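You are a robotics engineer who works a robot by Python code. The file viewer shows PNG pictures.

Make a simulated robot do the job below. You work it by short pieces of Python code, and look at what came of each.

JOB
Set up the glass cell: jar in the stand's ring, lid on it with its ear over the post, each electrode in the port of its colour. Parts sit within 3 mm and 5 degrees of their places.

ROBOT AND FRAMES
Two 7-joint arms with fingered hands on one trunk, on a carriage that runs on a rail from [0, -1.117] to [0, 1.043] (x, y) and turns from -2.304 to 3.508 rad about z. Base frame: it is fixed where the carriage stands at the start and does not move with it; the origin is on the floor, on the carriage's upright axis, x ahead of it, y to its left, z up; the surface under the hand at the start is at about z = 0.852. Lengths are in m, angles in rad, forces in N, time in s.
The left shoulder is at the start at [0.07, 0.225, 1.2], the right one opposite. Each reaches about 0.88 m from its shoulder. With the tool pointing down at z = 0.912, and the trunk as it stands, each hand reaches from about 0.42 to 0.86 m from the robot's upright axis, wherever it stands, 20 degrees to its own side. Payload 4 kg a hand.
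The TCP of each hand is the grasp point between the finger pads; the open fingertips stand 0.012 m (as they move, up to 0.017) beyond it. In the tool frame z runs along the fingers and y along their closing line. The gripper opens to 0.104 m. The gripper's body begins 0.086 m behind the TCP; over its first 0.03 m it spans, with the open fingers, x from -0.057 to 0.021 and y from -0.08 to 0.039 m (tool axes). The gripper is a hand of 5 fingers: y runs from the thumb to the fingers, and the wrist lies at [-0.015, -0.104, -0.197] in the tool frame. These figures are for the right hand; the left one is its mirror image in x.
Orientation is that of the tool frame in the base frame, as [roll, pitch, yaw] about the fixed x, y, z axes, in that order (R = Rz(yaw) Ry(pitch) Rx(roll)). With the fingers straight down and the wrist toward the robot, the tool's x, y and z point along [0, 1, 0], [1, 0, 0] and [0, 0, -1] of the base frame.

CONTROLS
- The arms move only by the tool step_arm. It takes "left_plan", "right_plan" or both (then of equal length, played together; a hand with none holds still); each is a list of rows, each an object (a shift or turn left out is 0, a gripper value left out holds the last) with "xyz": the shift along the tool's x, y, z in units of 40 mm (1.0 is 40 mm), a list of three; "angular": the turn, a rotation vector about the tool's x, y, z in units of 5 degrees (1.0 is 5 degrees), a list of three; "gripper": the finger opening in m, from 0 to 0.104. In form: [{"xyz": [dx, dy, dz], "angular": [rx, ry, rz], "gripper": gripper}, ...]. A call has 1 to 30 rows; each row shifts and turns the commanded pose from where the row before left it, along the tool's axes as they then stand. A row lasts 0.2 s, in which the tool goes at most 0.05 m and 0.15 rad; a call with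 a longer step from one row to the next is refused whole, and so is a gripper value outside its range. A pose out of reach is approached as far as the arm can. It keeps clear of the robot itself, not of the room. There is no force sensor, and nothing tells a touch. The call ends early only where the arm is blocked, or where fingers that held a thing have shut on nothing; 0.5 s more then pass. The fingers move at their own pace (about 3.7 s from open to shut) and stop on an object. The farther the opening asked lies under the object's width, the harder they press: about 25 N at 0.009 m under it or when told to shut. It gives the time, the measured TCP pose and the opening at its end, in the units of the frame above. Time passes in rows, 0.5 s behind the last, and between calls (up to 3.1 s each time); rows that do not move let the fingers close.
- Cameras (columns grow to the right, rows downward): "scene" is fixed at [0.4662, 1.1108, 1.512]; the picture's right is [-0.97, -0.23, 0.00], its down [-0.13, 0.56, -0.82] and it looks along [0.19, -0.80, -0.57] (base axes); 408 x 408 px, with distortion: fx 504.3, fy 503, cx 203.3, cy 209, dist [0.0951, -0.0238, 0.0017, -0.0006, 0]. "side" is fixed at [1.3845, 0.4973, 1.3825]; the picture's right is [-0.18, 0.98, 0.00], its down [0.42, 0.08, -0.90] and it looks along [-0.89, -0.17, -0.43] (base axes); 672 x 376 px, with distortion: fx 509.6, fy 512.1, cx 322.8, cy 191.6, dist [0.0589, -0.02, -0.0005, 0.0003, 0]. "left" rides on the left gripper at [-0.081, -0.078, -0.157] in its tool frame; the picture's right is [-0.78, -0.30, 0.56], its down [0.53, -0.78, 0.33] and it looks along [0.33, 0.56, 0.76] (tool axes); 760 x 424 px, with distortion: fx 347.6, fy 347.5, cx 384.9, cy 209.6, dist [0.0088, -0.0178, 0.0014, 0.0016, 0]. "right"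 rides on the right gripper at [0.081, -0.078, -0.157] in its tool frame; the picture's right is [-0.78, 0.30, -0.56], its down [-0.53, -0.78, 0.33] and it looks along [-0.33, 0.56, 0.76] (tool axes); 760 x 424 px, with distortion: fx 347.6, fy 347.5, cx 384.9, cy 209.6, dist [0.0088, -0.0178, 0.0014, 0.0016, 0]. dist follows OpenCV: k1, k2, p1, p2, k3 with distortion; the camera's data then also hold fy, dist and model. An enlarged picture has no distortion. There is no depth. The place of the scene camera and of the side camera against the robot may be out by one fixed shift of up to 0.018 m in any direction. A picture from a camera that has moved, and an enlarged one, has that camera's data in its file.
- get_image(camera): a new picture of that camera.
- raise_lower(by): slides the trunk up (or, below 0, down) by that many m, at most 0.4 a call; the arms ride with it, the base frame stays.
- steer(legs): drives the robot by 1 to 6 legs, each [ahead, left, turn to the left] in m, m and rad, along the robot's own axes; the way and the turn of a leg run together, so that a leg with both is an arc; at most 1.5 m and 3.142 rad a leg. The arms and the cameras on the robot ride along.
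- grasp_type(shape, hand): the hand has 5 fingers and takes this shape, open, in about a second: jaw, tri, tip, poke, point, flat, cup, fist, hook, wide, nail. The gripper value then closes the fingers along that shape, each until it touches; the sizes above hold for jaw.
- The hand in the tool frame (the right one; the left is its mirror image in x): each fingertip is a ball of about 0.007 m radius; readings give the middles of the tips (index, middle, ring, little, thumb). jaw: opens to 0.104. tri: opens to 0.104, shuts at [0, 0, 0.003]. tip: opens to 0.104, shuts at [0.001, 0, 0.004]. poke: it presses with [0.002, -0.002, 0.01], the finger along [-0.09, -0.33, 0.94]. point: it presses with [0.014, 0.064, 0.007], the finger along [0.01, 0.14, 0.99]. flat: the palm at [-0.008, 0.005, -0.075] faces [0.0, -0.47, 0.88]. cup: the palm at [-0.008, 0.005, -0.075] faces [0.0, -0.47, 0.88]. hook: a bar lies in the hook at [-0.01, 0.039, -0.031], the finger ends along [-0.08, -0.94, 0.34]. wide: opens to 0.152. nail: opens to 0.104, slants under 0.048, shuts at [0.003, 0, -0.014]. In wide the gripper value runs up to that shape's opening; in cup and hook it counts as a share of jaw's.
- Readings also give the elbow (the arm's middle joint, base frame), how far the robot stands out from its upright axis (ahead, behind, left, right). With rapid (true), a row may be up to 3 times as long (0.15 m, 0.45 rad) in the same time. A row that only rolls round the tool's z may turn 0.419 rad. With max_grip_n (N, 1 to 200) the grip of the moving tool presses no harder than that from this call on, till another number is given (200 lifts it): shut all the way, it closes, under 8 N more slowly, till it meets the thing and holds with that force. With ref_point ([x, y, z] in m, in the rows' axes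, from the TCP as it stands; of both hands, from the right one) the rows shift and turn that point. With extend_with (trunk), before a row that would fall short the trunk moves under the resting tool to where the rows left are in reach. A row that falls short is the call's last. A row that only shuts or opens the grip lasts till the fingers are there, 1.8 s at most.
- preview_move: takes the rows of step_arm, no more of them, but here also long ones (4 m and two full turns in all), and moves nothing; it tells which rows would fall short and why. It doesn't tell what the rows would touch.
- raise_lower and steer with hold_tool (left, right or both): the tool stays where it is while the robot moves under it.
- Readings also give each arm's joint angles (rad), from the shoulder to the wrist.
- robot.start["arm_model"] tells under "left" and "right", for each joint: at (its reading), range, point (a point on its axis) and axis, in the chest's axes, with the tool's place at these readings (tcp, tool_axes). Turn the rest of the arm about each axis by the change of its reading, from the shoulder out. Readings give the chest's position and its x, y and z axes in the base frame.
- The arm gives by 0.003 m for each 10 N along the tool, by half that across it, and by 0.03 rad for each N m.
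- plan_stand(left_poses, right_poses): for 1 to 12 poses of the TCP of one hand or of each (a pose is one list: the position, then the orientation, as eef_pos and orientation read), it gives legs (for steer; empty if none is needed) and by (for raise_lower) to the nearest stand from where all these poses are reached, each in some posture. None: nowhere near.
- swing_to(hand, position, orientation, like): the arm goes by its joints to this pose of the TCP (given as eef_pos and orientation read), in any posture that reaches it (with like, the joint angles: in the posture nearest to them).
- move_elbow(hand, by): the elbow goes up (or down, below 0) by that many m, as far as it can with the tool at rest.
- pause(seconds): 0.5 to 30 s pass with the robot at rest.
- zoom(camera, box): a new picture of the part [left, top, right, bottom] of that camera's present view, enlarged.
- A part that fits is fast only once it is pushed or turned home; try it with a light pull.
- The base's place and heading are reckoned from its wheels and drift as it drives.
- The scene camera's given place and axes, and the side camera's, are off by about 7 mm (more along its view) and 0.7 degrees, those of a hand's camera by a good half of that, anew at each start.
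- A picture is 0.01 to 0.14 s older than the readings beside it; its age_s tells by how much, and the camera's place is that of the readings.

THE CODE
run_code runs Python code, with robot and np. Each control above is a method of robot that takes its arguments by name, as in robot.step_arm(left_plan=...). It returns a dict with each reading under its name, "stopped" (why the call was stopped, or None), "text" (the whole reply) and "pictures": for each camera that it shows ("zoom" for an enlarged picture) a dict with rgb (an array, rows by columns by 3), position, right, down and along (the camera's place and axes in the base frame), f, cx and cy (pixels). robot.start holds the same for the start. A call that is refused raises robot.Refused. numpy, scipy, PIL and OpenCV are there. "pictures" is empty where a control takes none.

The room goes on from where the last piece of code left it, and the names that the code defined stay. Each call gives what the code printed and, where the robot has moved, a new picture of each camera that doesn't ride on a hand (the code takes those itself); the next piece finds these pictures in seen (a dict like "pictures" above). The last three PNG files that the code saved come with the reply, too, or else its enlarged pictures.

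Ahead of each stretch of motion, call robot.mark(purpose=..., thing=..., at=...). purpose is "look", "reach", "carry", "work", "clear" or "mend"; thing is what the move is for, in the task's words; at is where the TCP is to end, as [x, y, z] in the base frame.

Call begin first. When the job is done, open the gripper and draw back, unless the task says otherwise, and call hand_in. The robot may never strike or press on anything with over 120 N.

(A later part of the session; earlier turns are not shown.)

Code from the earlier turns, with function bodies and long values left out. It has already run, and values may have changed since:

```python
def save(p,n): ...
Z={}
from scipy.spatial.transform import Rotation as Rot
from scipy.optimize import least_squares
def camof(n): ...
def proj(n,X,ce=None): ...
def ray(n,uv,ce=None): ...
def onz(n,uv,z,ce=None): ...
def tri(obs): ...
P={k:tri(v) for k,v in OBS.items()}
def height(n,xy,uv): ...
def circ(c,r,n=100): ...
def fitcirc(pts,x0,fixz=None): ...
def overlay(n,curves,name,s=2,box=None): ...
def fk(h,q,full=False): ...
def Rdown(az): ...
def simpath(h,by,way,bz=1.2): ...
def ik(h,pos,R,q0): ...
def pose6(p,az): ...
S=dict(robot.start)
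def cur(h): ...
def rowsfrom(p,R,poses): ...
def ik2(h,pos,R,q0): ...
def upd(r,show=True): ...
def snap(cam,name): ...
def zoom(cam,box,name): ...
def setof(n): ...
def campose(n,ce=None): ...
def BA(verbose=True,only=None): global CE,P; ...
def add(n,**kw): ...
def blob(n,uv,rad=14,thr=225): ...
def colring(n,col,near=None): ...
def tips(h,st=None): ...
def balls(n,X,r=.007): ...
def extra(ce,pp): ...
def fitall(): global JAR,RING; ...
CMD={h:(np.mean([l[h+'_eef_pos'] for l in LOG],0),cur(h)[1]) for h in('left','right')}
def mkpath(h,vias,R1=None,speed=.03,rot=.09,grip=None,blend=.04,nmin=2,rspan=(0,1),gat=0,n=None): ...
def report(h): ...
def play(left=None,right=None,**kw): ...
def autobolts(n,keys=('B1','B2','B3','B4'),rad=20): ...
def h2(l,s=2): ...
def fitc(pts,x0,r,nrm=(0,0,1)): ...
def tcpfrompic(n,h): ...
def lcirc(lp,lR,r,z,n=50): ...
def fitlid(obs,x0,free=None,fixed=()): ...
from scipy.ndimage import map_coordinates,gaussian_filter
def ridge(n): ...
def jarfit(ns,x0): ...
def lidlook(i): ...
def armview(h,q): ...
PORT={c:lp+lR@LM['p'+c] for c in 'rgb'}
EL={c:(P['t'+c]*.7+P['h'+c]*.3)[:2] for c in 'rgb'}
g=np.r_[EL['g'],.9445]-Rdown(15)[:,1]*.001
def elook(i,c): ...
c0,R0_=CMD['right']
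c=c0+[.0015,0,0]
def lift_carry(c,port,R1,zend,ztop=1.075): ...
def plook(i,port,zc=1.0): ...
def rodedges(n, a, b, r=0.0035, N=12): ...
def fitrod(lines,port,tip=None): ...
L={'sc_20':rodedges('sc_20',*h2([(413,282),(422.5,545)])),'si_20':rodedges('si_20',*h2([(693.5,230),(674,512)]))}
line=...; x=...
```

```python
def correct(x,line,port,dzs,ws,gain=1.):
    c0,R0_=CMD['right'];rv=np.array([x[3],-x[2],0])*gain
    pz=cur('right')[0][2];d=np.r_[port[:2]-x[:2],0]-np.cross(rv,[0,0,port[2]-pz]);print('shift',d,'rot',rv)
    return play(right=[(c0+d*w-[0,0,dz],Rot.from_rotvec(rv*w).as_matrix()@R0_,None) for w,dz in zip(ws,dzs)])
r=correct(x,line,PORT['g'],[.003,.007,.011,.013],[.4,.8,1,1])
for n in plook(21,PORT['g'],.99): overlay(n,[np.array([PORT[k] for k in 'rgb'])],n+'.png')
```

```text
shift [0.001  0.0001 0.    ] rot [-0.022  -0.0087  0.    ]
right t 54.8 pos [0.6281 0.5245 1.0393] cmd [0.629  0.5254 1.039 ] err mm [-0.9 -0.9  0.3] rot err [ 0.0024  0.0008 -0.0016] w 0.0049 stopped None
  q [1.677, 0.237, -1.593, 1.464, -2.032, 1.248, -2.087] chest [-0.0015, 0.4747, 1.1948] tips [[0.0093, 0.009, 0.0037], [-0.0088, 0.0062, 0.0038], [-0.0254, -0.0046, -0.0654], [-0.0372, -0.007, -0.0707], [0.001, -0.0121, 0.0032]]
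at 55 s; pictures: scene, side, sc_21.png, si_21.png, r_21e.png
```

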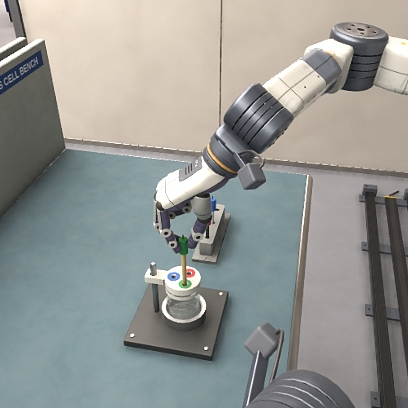

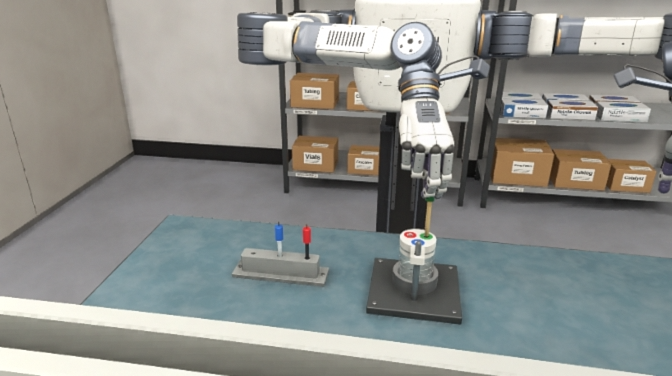

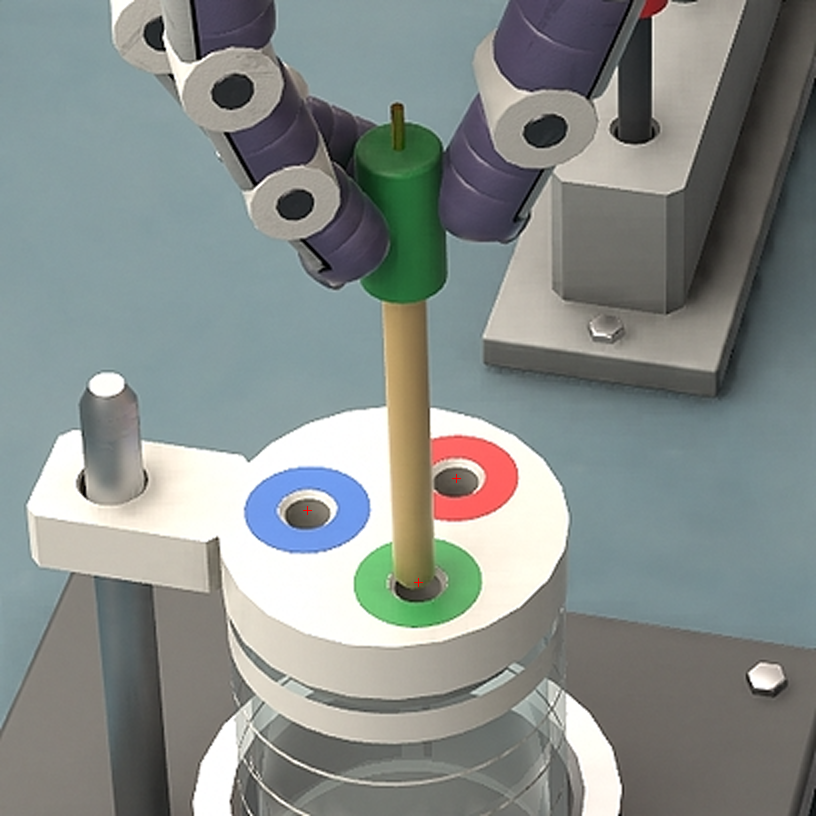

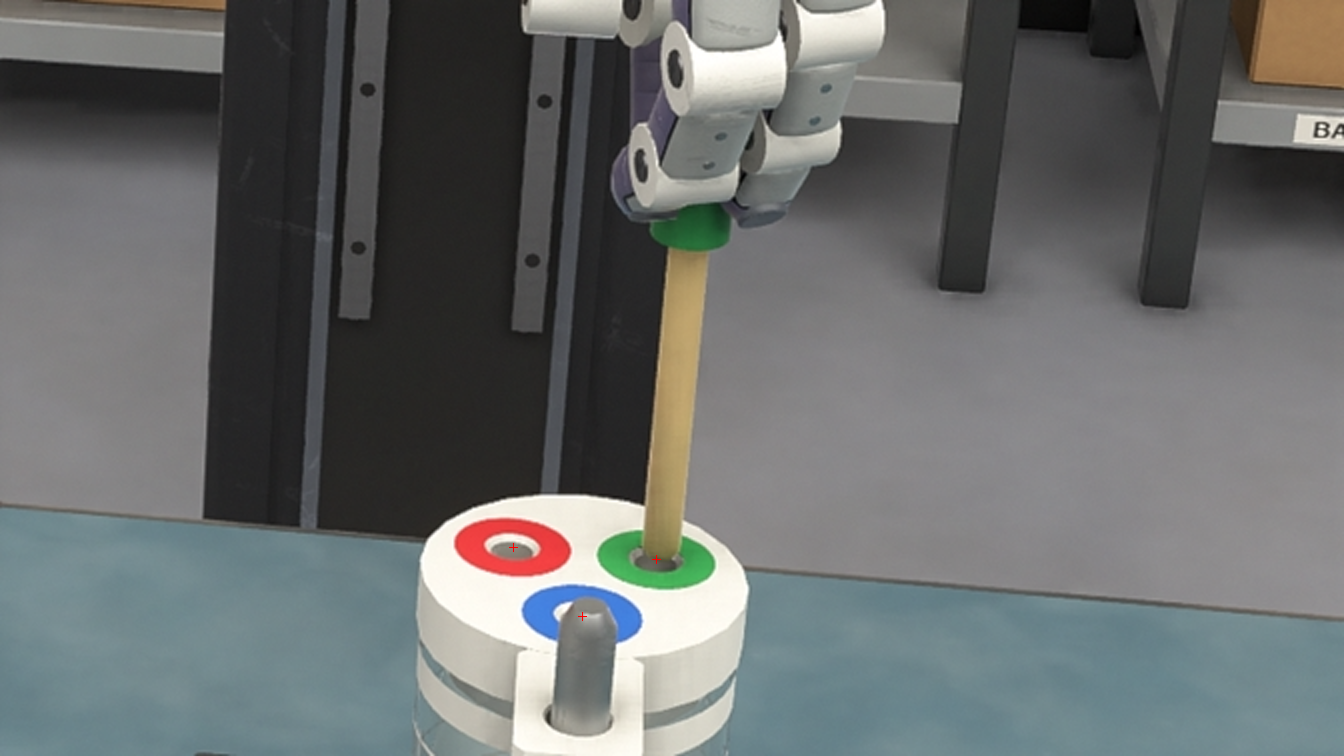

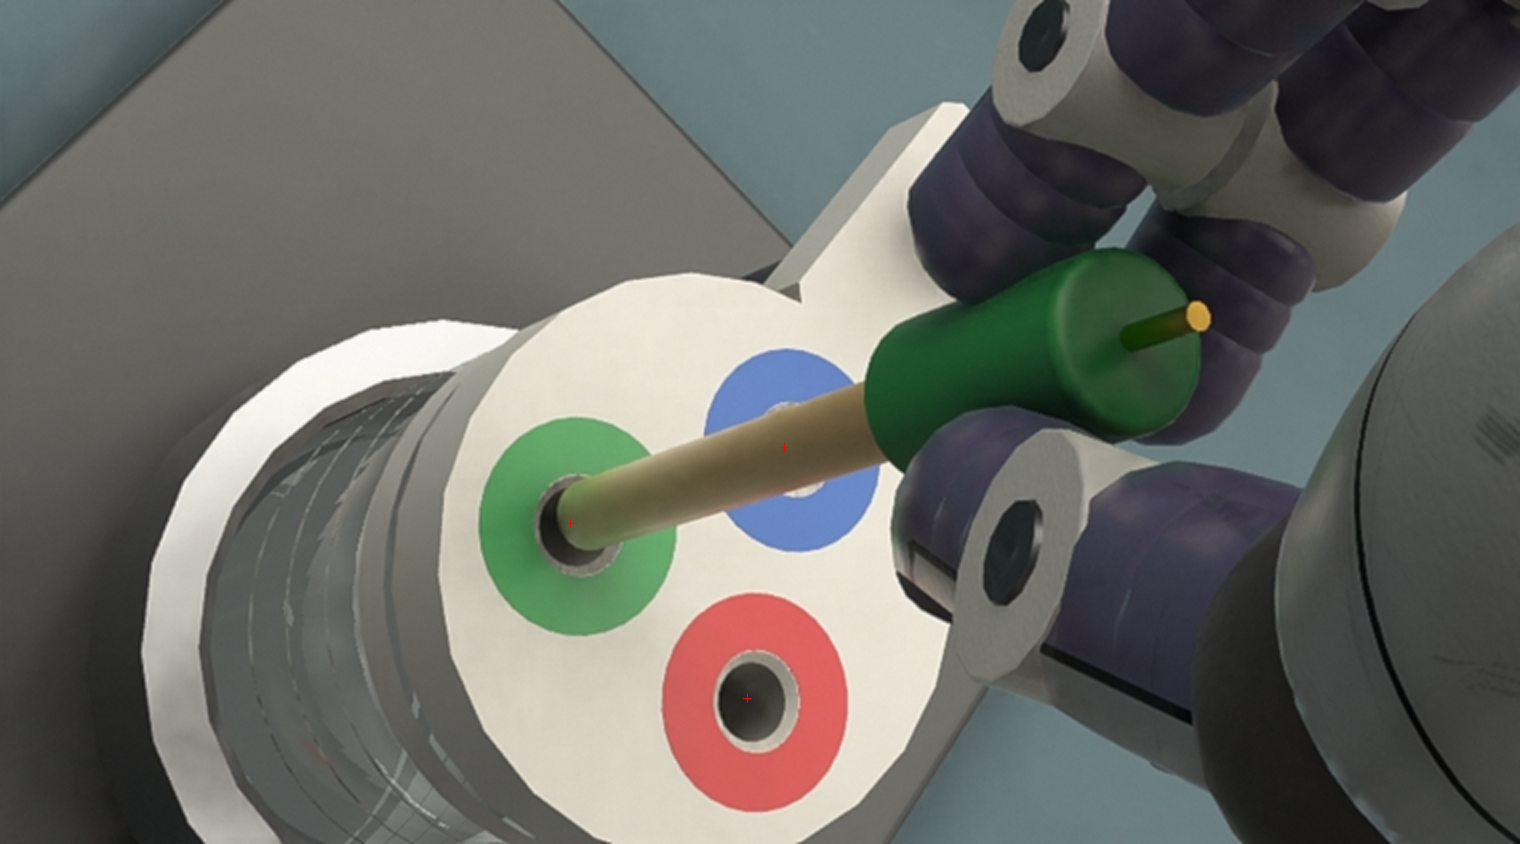

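```python
L={'sc_21':rodedges('sc_21',*h2([(404.5,312),(413.5,560)])),'si_21':rodedges('si_21',*h2([(687,260),(663,535)]))}
x,line=fitrod(L,PORT['g'],[('sc_21',h2([(397,106)])[0])])
c0,R0_=CMD['right'];d=np.r_[PORT['g'][:2]-x[:2],0]*.8
r=play(right=[(c0+d-[0,0,dz],R0_,None) for dz in[.001,.003,.006,.010,.015,.021]])
for n in plook(22,PORT['g'],.975): overlay(n,[np.array([PORT[k] for k in 'rgb'])],n+'.png')
```

```text
at port level, off mm [0.3776 0.6118] slope [ 0.0036 -0.0039] rms 0.42436118279863716
 z 1.053799999999983
right t 56.5 pos [0.6292 0.5258 1.0166] cmd [0.6287 0.5249 1.018 ] err mm [ 0.5  0.9 -1.4] rot err [ 0.0024  0.0008 -0.0016] w 0.0049 stopped None
  q [1.646, 0.241, -1.614, 1.473, -2.065, 1.223, -2.065] chest [-0.0015, 0.4749, 1.1949] tips [[0.0093, 0.009, 0.0037], [-0.0088, 0.0062, 0.0038], [-0.0254, -0.0046, -0.0654], [-0.0372, -0.007, -0.0707], [0.001, -0.0121, 0.0032]]
at 57 s; pictures: scene, side, sc_22.png, si_22.png, r_22e.png
```

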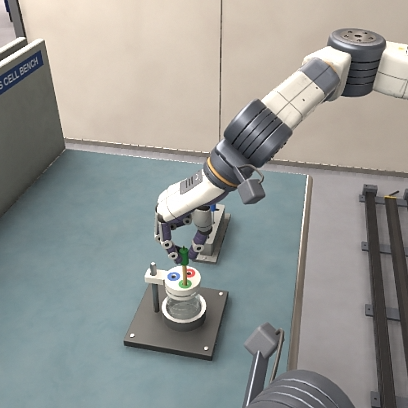

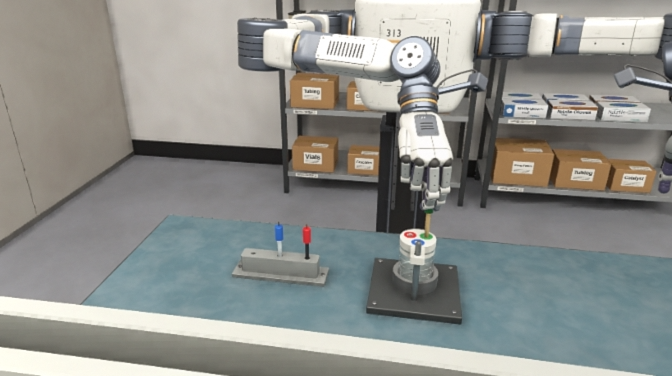

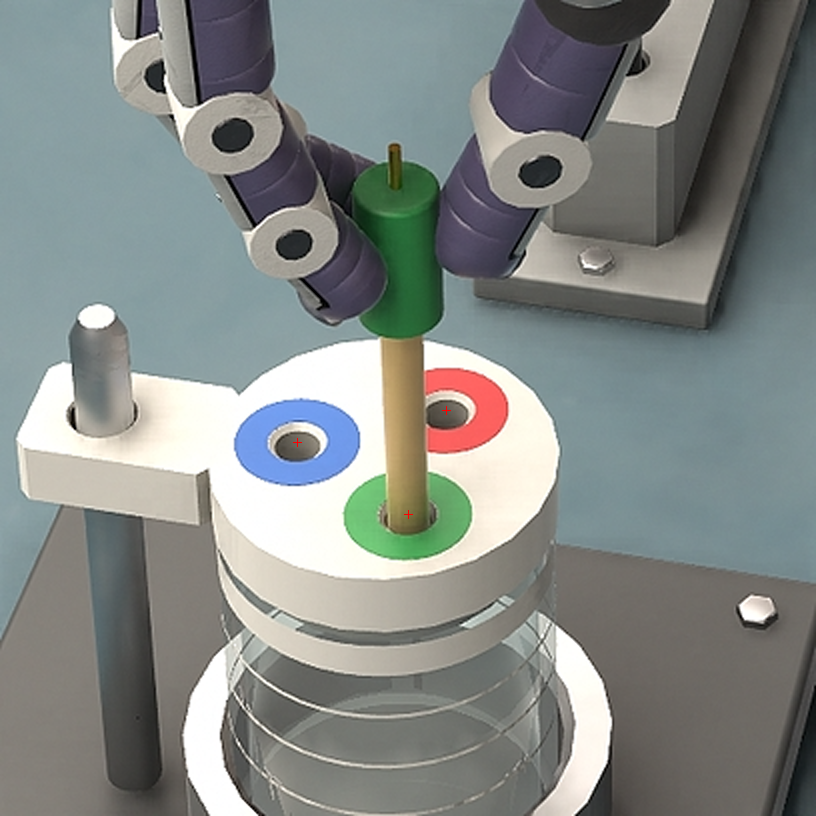

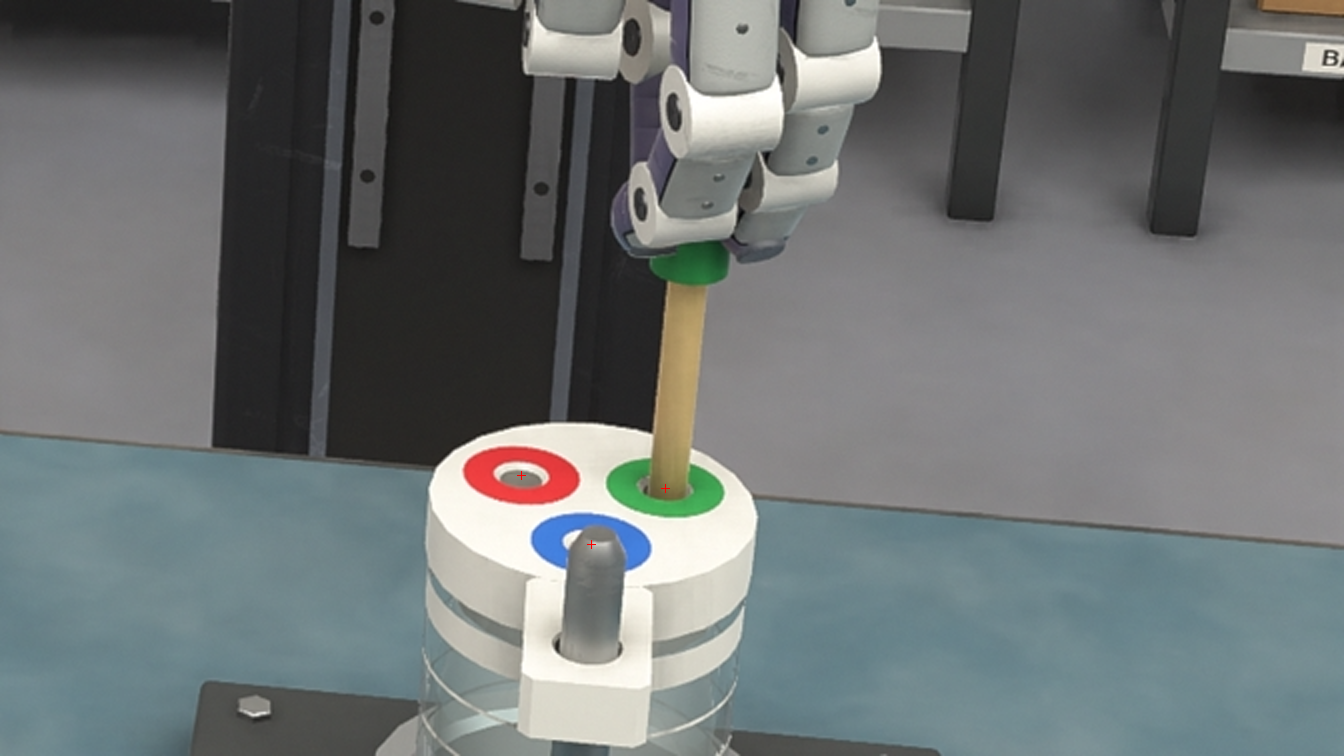

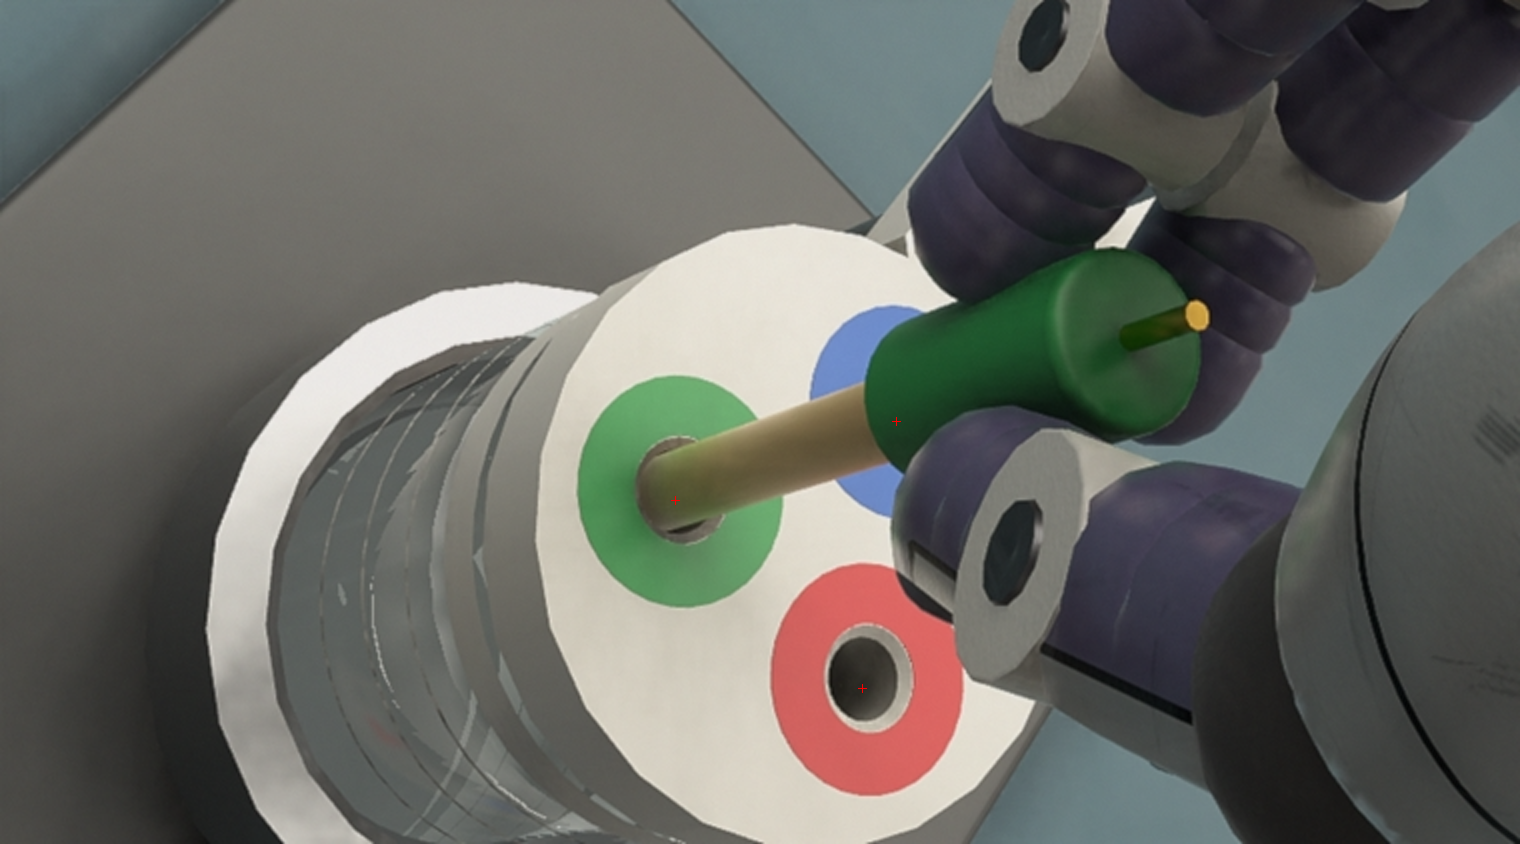

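```python
c0,R0_=CMD['right']
r=play(right=mkpath('right',[[c0[0]-.0002,c0[1]-.0004,.9712]],n=6))
for n in plook(23,PORT['g'],.955): overlay(n,[np.array([PORT[k] for k in 'rgb']+[PORT['g']+[0,0,.035]])],n+'.png')
```

```text
right t 58.0 pos [0.6282 0.5261 0.9716] cmd [0.6285 0.5245 0.9712] err mm [-0.3  1.6  0.4] rot err [ 0.0024  0.0008 -0.0016] w 0.0049 stopped None
  q [1.58, 0.236, -1.662, 1.471, -2.14, 1.168, -2.023] chest [-0.0015, 0.4749, 1.1949] tips [[0.0093, 0.009, 0.0037], [-0.0088, 0.0062, 0.0038], [-0.0254, -0.0046, -0.0654], [-0.0372, -0.007, -0.0707], [0.001, -0.0121, 0.0032]]
at 58 s; pictures: scene, side, sc_23.png, si_23.png, r_23e.png
```

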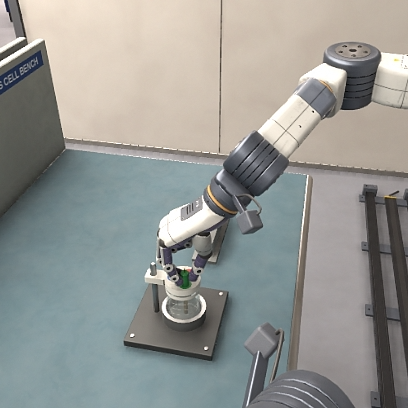

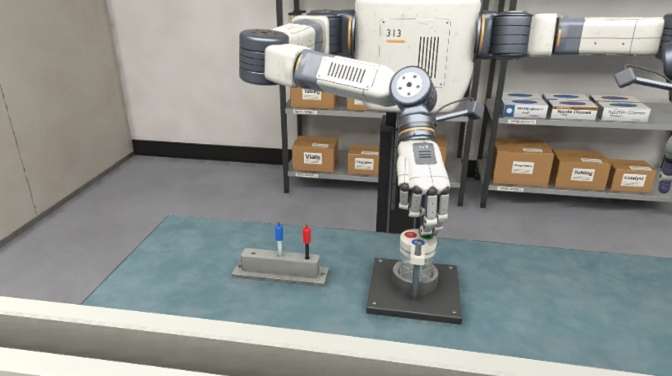

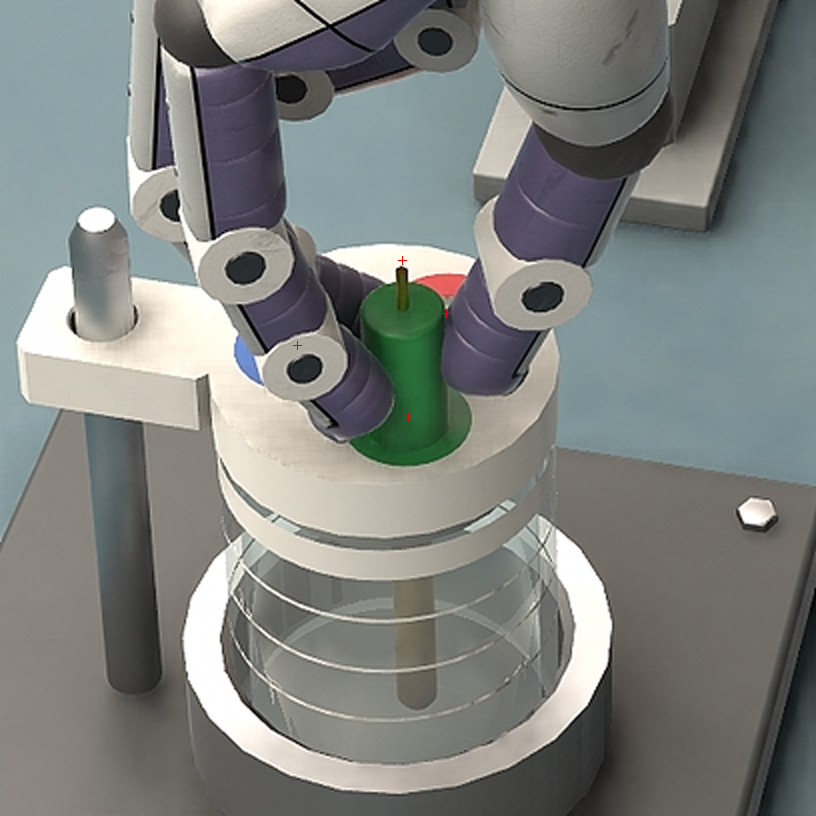

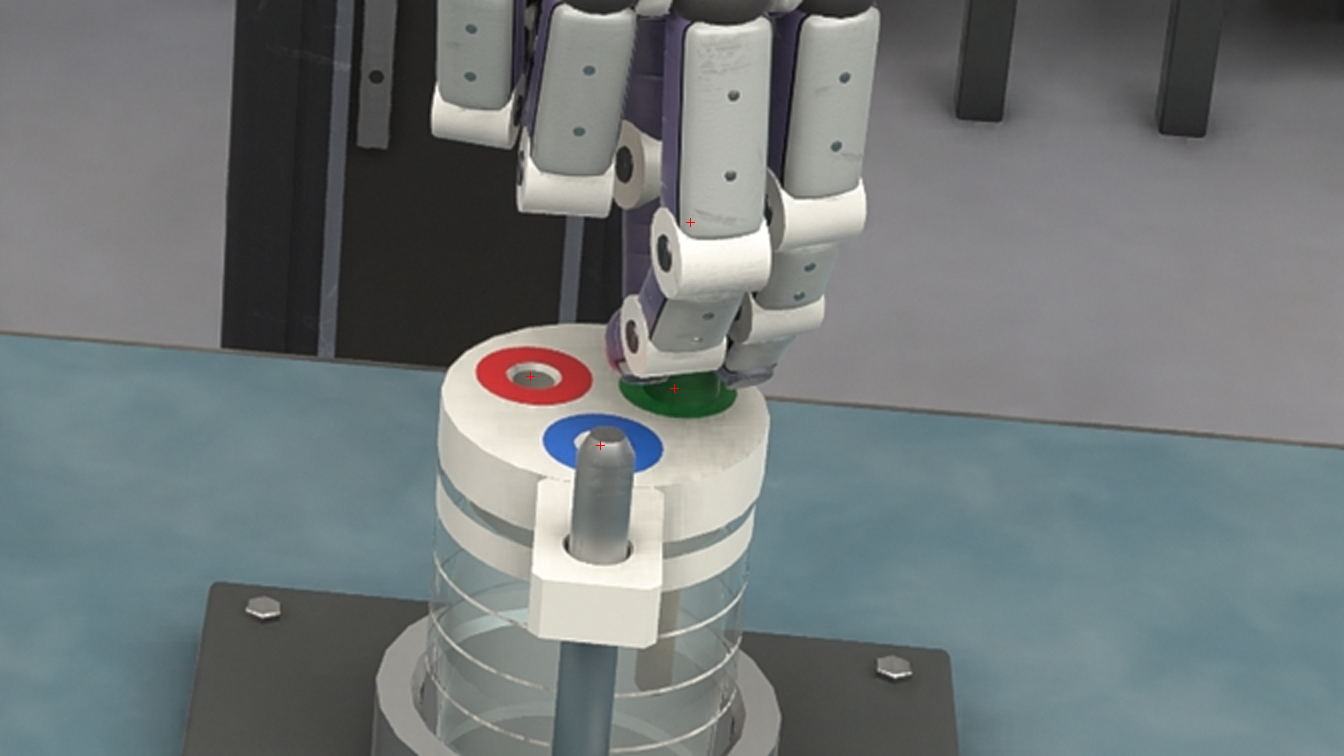

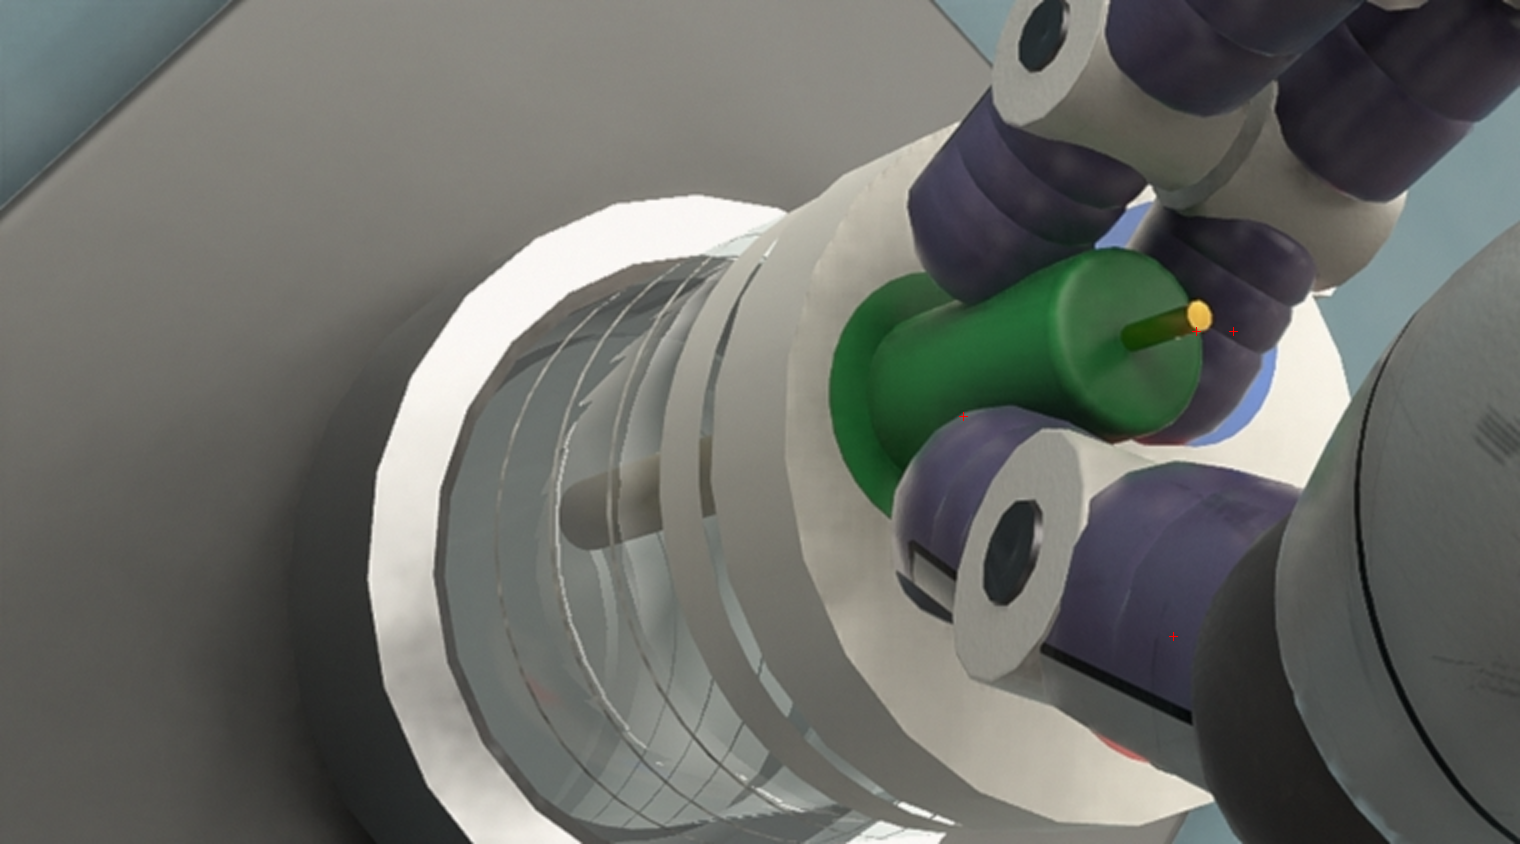

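```python
p,R=cur('right')
for nm,o in[('iDIP',[('sc_23',(304,369)),('r_23e',(1044,35))]),('tIP',[('sc_23',(543,297)),('r_23e',(1013,552))])]:
    print(nm,R.T@(tri([(n,h2([uv])[0]) for n,uv in o])-p))
def ontoolx(n,uv,xx):
    c,d=ray(n,h2([uv])[0]);c=R.T@(c-p);d=R.T@d;return c+d*(xx-c[0])/d[0]
print('iPIP',ontoolx('sc_23',(245,268),.017),'mPIP',ontoolx('sc_23',(178,207),-.001),'ringDIP',ontoolx('sc_23',(434,40),-.018),'ringPIP',ontoolx('sc_23',(290,90),-.018))
def fingers(o):
    # o: 0 shut on cap, 1 opened to 20 mm
    ch=[([.0093,.009+.008*o,.0037],[.0093,.018+.007*o,-.007],[.0093,.027+.006*o,-.028],.007,.0088),([-.0088,.0062+.011*o,.0038],[-.0088,.019+.009*o,-.003],[-.0088,.035+.007*o,-.022],.007,.0088),([.001,-.012-.005*o,.003],[.001,-.022-.005*o,-.014],[.001,-.031-.004*o,-.04],.0077,.010)]
    X=[];Rr=[]
    for a,b,c,r0,r1 in ch:
        a,b,c=map(np.array,(a,b,c))
        for t in np.linspace(0,1,8): X+=[a+(b-a)*t,b+(c-b)*t];Rr+=[r0+(r1-r0)*t,r1]
    return np.array(X),np.array(Rr)
def clear(c,others,az,o,z=.972):
    X,Rr=fingers(o);W=np.r_[PORT[c][:2],z]+X@Rdown(az).T;m=[]
    for xy,r,top in[(PORT[k][:2],.0069,.9803) for k in others]+[(P['post'][:2],.0051,.9735)]:
        dr=np.linalg.norm(W[:,:2]-xy,axis=1)-r;dz=np.maximum(0,W[:,2]-top);m.append((np.hypot(np.maximum(dr,0),dz)-Rr).min())
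    return round(min(m)*1e3,1)
azs=list(range(-60,51,10));print(azs)
for c,o in[('b','g'),('r','gb'),('r','g'),('b','gr')]:
    for z in(.972,.976): print(c,o,z,[float(min(clear(c,o,a,0,z),clear(c,o,a,1,z))) for a in azs])
```

```text
iDIP [ 0.018   0.0155 -0.0102]
tIP [ 0.0102 -0.0232 -0.0172]
iPIP [ 0.017   0.0243 -0.032 ] mPIP [-0.001   0.0356 -0.029 ] ringDIP [-0.018  -0.0064 -0.0485] ringPIP [-0.018   0.0173 -0.0386]
[-60, -50, -40, -30, -20, -10, 0, 10, 20, 30, 40, 50]
b g 0.972 [-1.9, -6.1, -9.0, -9.0, -9.0, -7.9, -3.9, -6.6, -7.3, -5.4, -0.8, 3.7]
b g 0.976 [-1.3, -5.0, -8.3, -8.7, -8.7, -6.8, -3.3, -3.1, -3.8, -2.8, 0.4, 4.4]
r gb 0.972 [-3.9, -0.2, 1.3, -1.4, -4.7, -7.7, -8.8, -8.8, -8.8, -6.7, -8.8, -8.8]
r gb 0.976 [-3.3, 0.4, 1.3, -1.4, -4.3, -7.1, -8.3, -8.3, -8.3, -6.7, -8.8, -8.8]
r g 0.972 [-3.9, -0.2, 3.1, 6.4, 9.2, 7.6, 5.4, 3.4, 1.3, -1.4, -4.7, -7.7]
r g 0.976 [-3.3, 0.4, 3.5, 6.5, 9.2, 7.6, 5.4, 3.4, 1.3, -1.4, -4.3, -7.1]
b gr 0.972 [-1.9, -6.1, -9.0, -9.0, -9.0, -7.9, -3.9, -6.6, -9.0, -9.0, -9.0, -7.9]
b gr 0.976 [-1.3, -5.0, -8.3, -8.7, -8.7, -6.8, -3.3, -4.9, -8.3, -8.7, -8.7, -6.8]
at 58 s; pictures: none, as the robot has not moved
```

```python
c0,R0_=CMD['right']
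robot.mark(purpose='clear',thing='green electrode',at=[float(c0[0]),float(c0[1]),1.02])
r=play(right=[(c0,R0_,.028)])
g=np.r_[EL['b'],.946]+Rdown(25)[:,1]*.0008+[0,.0003,0]
robot.mark(purpose='reach',thing='blue electrode',at=g.tolist())
r=play(right=mkpath('right',[[c0[0],c0[1],1.025],[g[0],g[1],1.005],g],Rdown(25),speed=.028,rspan=(.15,.75),blend=.025))
for n in elook(24,g): overlay(n,balls(n,tips('right')[[0,1,4]])+[circ([*EL['b'],.9521],.007,20)],n+'.png')
```

```text
right t 59.6 pos [0.6282 0.5259 0.9714] cmd [0.6285 0.5245 0.9712] err mm [-0.3  1.4  0.2] rot err [ 0.0024  0.0008 -0.0016] w 0.0282 stopped None
  q [1.58, 0.237, -1.662, 1.471, -2.14, 1.168, -2.023] chest [-0.0015, 0.4749, 1.1948] tips [[0.0085, 0.0208, 0.004], [-0.0084, 0.021, 0.0044], [-0.0249, -0.0068, -0.0559], [-0.0355, -0.0095, -0.0616], [0.0, -0.0224, 0.0034]]
right t 63.4 pos [0.6376 0.2725 0.945 ] cmd [0.6361 0.2728 0.946 ] err mm [ 1.5 -0.3 -1. ] rot err [ 0.0002 -0.0004 -0.0071] w 0.0282 stopped None
  q [1.518, 0.864, -1.644, 1.632, -1.885, 0.859, -2.681] chest [-0.0003, 0.4764, 1.192] tips [[0.0085, 0.0208, 0.004], [-0.0084, 0.021, 0.0044], [-0.0243, -0.0069, -0.0548], [-0.0355, -0.0095, -0.0616], [0.0, -0.0224, 0.0034]]
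at 63 s; pictures: scene, side, sc_24.png, si_24.png, r_24e.png
```

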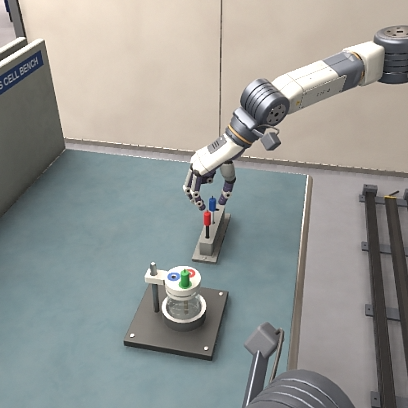

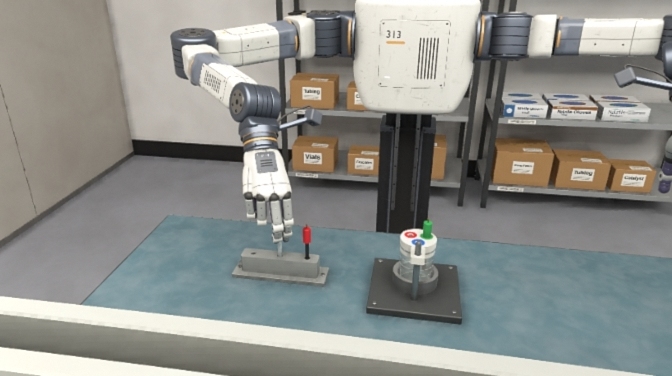

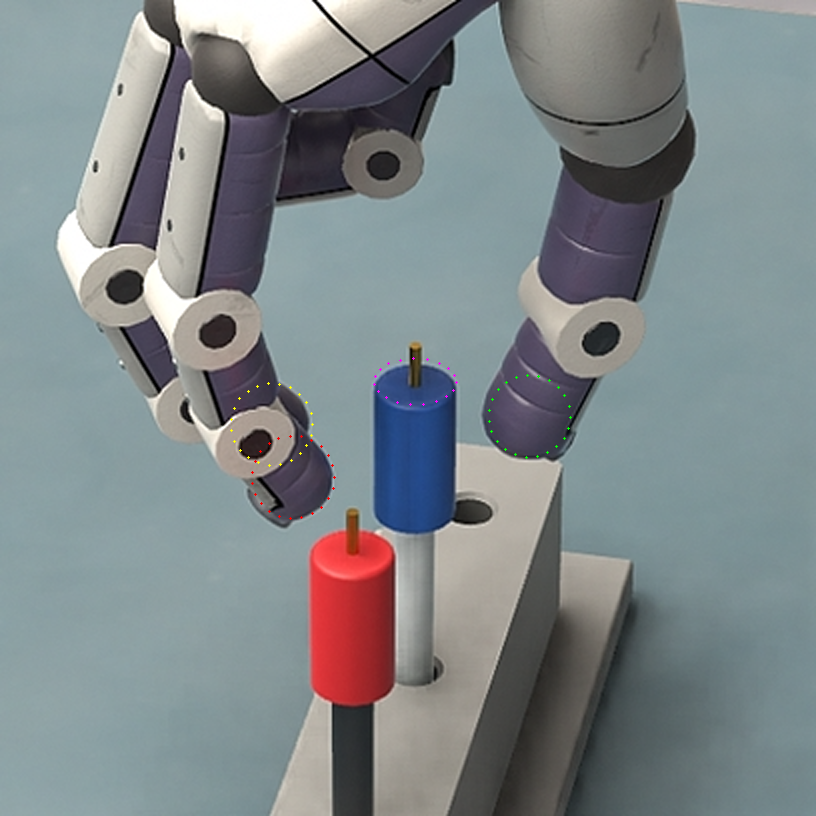

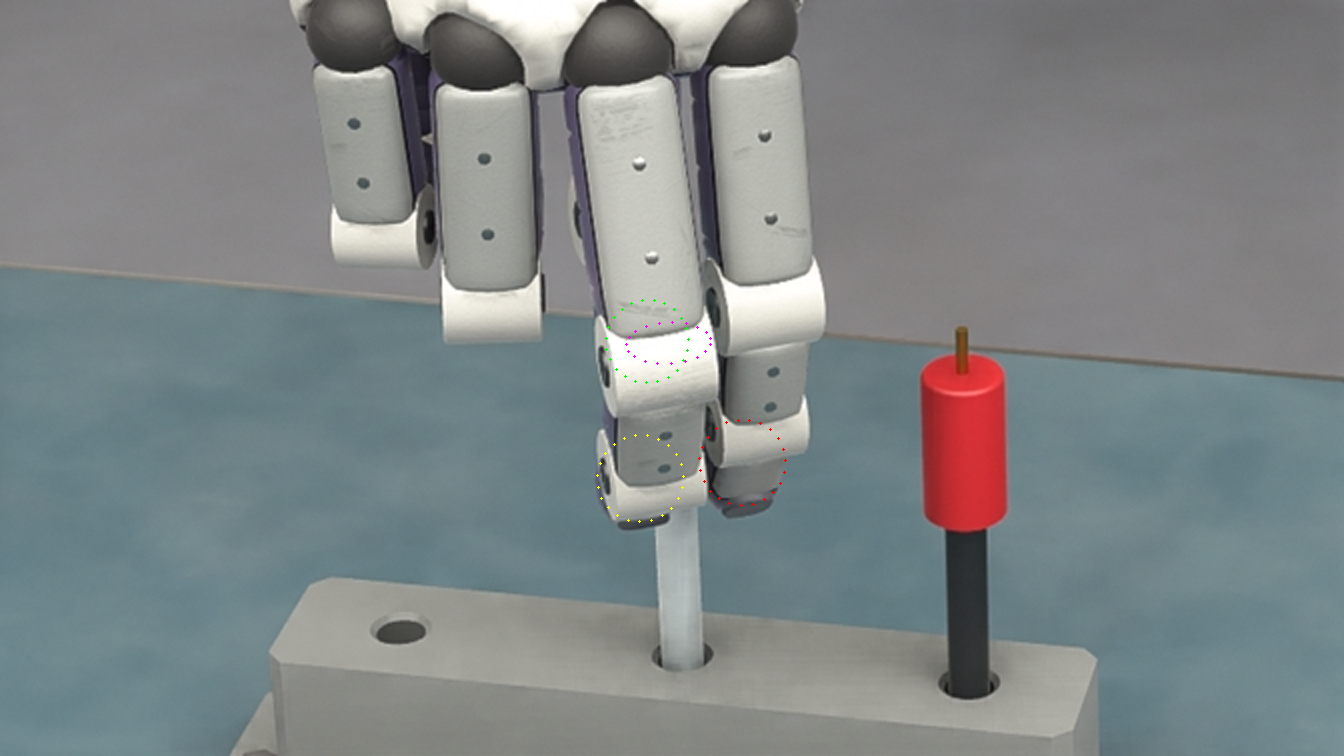

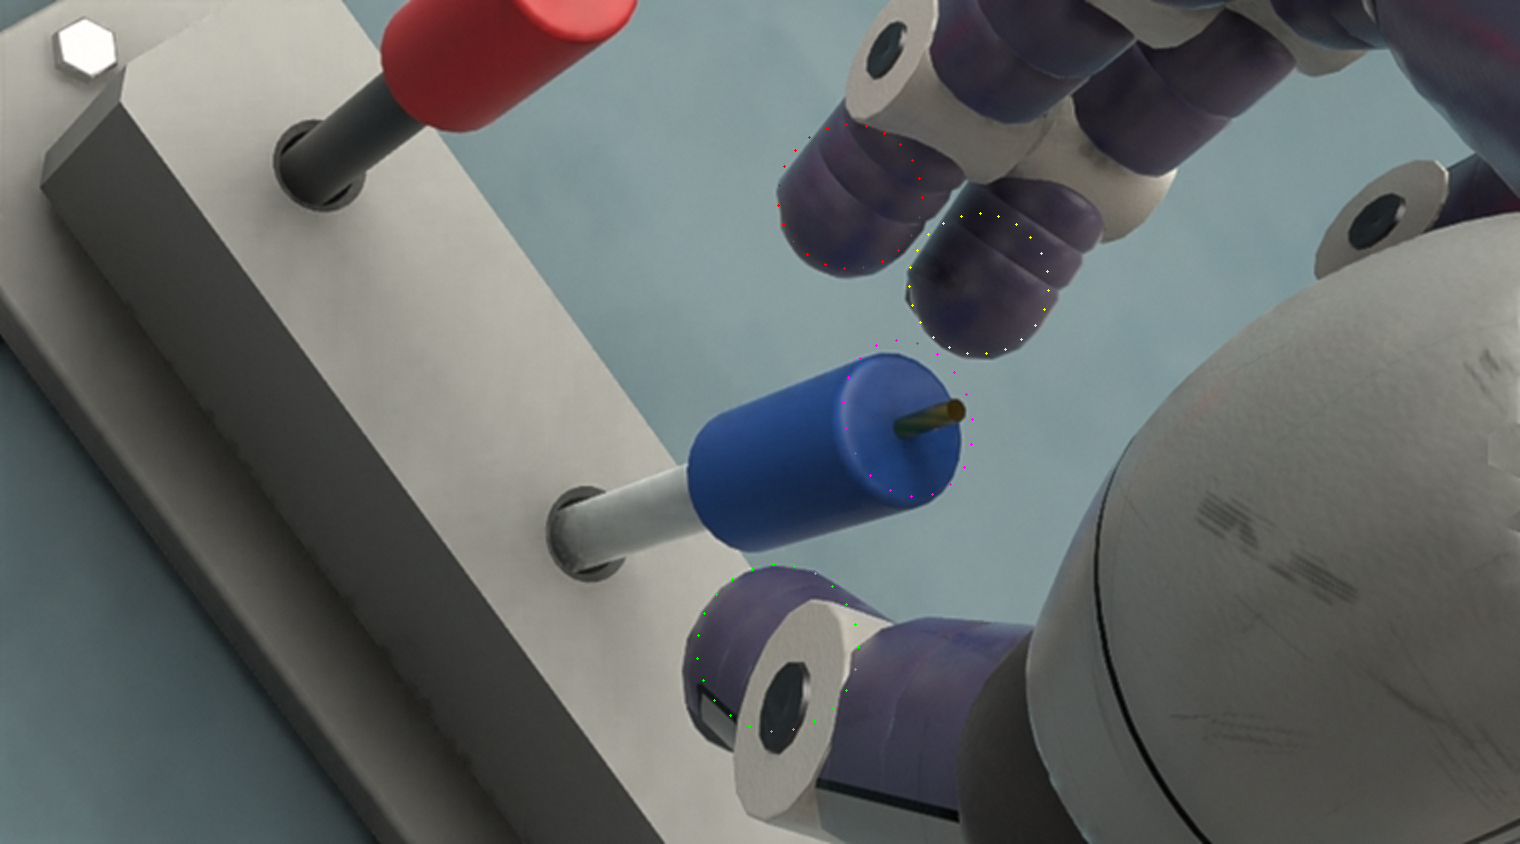

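```python
zoom('scene',[145,250,215,320],'sc_25');zoom('side',[385,215,455,285],'si_25')
obs=[(n,'p'+c,colring(n,c,proj(n,PORT[c])[0]),.5) for n,c in[('sc_25','b'),('si_25','r')]]
print([(onz(n,uv,.9526)-PORT[k[1]])*1e3 for n,k,uv,s in obs])
c0,R0_=CMD['right'];c=c0-R0_[:,1]*.0014
r=play(right=[(c,R0_,0.0),(c,R0_,0.0)],max_grip_n=10)
elook(26,g)
print(robot.preview_move(right_plan=rowsfrom(*CMD['right'],[(c+[0,0,.13],R0_),(PORT['b']+[0,0,.12],Rdown(52)),(PORT['b']+[0,0,.015],Rdown(52))]))['text'])
```

```text
[array([-0.3163,  0.6526,  0.0889]), array([-0.4453,  0.6285,  0.032 ])]
right t 64.3 pos [0.6343 0.2723 0.9446] cmd [0.6349 0.2723 0.946 ] err mm [-0.6  0.  -1.4] rot err [ 0.002   0.0005 -0.0071] w 0.0062 stopped None
  q [1.518, 0.873, -1.644, 1.644, -1.89, 0.86, -2.672] chest [-0.0004, 0.4764, 1.192] tips [[0.0095, 0.0083, 0.0053], [-0.0079, 0.0093, 0.0045], [-0.0243, -0.0069, -0.0548], [-0.0355, -0.0095, -0.0616], [-0.0004, -0.0143, 0.003]]
right hand would fall short: row 2, 3 (row 2: joint 7 at its end (1 is at the shoulder); short by 0.026 m and 0.052 rad; another posture of the arm reaches the last pose; with extend_with the robot looks for a place from which the rows are in reach)
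right fingertips at the last pose, as now bent (base frame): [[0.649, 0.525, 0.963], [0.663, 0.515, 0.964], [0.666, 0.491, 1.023], [0.673, 0.483, 1.03], [0.642, 0.501, 0.965]]
at 64 s; pictures: scene, side, sc_26.png, si_26.png, r_26e.png
```

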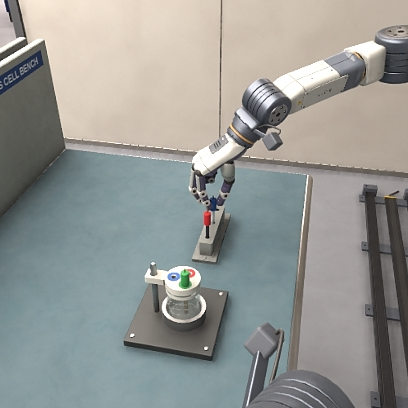

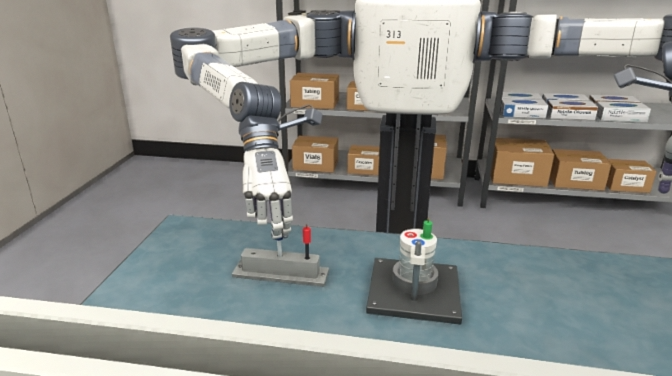

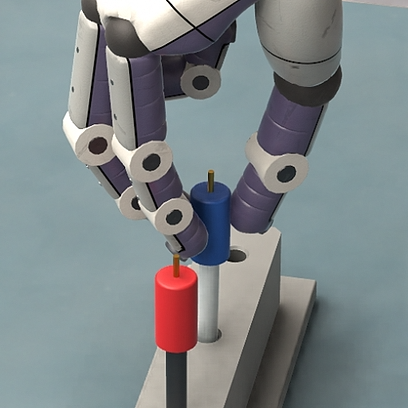

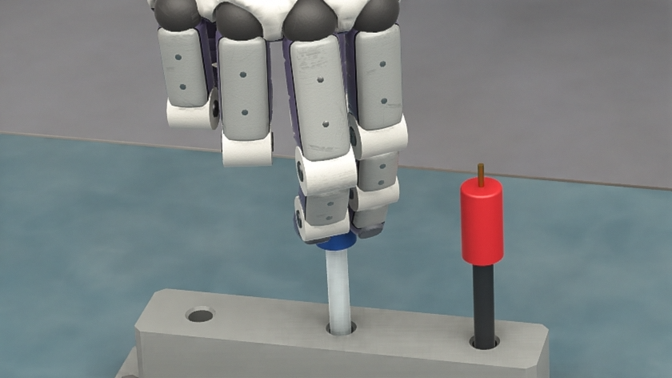

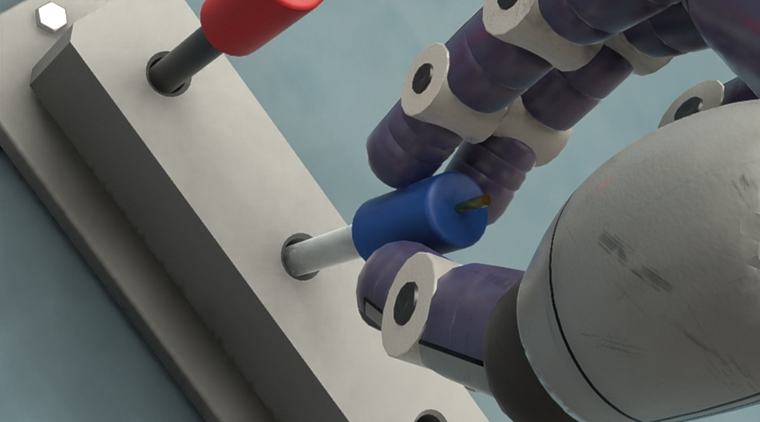

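```python
for k in PORT: PORT[k]=PORT[k]+[-.0004,.0006,0]
def carrypath(c,port,R1,zend,ztop=1.075,rspan=(.1,.9)):
    R0_=CMD['right'][1];keep=CMD['right']
    ps=[(c+[0,0,dz],R0_,None) for dz in[.004,.012,.022,.034,.048]]
    CMD['right']=(ps[-1][0],R0_)
    ps+=mkpath('right',[[c[0],c[1],ztop],[port[0],port[1],ztop],[port[0],port[1],zend]],R1,speed=.032,rspan=rspan,blend=.025)
    CMD['right']=keep;return ps
for az in[44,47,50,53]:
    ps=carrypath(c,PORT['b'],Rdown(az),1.052,rspan=(.45,.97))+[(np.r_[PORT['b'][:2],z],Rdown(az)) for z in(1.03,1.0,.97)]
    print(az,len(ps),robot.preview_move(right_plan=rowsfrom(*CMD['right'],ps))['text'].split('\n')[0],clear('b','g',az,0),clear('b','g',az,1))
for az in(45,50):
    for z in(1.05,.97): print(ik2('right',np.r_[PORT['b'][:2],z]-S['chest position'],Rdown(az),np.array([1.6,.25,-1.6,1.4,-2,1.1,-2.7])))
```

```text
44 22 every row is in reach 2.7 1.9
47 22 every row is in reach 3.5 3.3
50 22 every row is in reach 4.3 4.7
53 22 right hand would fall short: row 17, 18 (row 17: joint 7 at its end (1 is at the shoulder); short by 0.005 m and 0.017 rad; another posture of the arm reaches the last pose; with extend_with the robot looks for a place from which the rows are in reach) 5.3 6.1
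(array([ 1.7108,  0.2995, -1.6252,  1.3   , -1.5939,  0.965 , -2.8815]), np.float64(0.006506606953892546), np.float64(0.1204941644763231))
(array([ 1.672 ,  0.2876, -1.8104,  1.312 , -1.6062,  0.7672, -2.8355]), np.float64(0.006648797880866751), np.float64(0.1664815851119461))
(array([ 1.6748,  0.3026, -1.5698,  1.2831, -1.5711,  0.9871, -3.002 ]), np.float64(0.8697977178153566), np.float64(7.313705197020681e-12))
(array([ 1.6062,  0.2982, -1.7063,  1.2817, -1.5887,  0.8194, -2.9987]), np.float64(0.010637311998978927), np.float64(0.0033064684514645393))
at 64 s; pictures: scene, side
```

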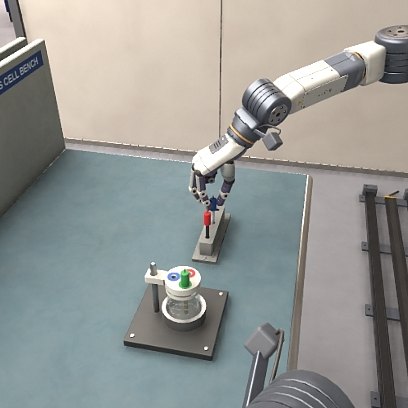

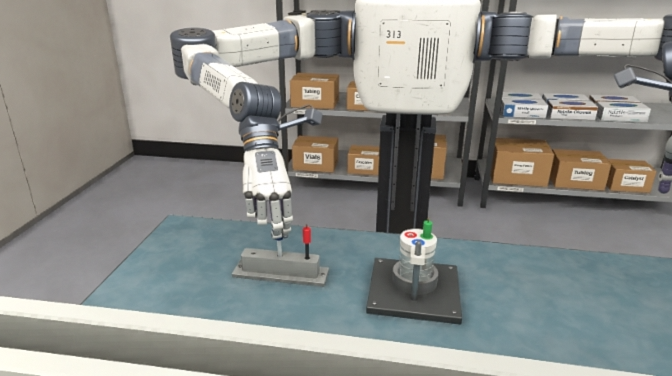

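```python
robot.mark(purpose='carry',thing='blue electrode',at=[*map(float,PORT['b'][:2]),.973])
r=play(right=carrypath(c,PORT['b']+[.0007,0,0],Rdown(47),1.051,rspan=(.4,.95)))
for n in plook(27,PORT['b']): overlay(n,[np.array([PORT[k] for k in 'rgb'])],n+'.png')
```

```text
right t 68.6 pos [0.6491 0.5107 1.0526] cmd [0.6512 0.5128 1.051 ] err mm [-2.1 -2.1  1.6] rot err [ 0.0018  0.0011 -0.0021] w 0.0062 stopped None
  q [1.634, 0.314, -1.511, 1.307, -1.663, 1.028, -2.925] chest [-0.0002, 0.4759, 1.1965] tips [[0.0096, 0.0082, 0.0036], [-0.0086, 0.0087, 0.0044], [-0.0251, -0.0048, -0.0649], [-0.0373, -0.006, -0.0708], [-0.0001, -0.012, 0.0031]]
at 69 s; pictures: scene, side, sc_27.png, si_27.png, r_27e.png
```

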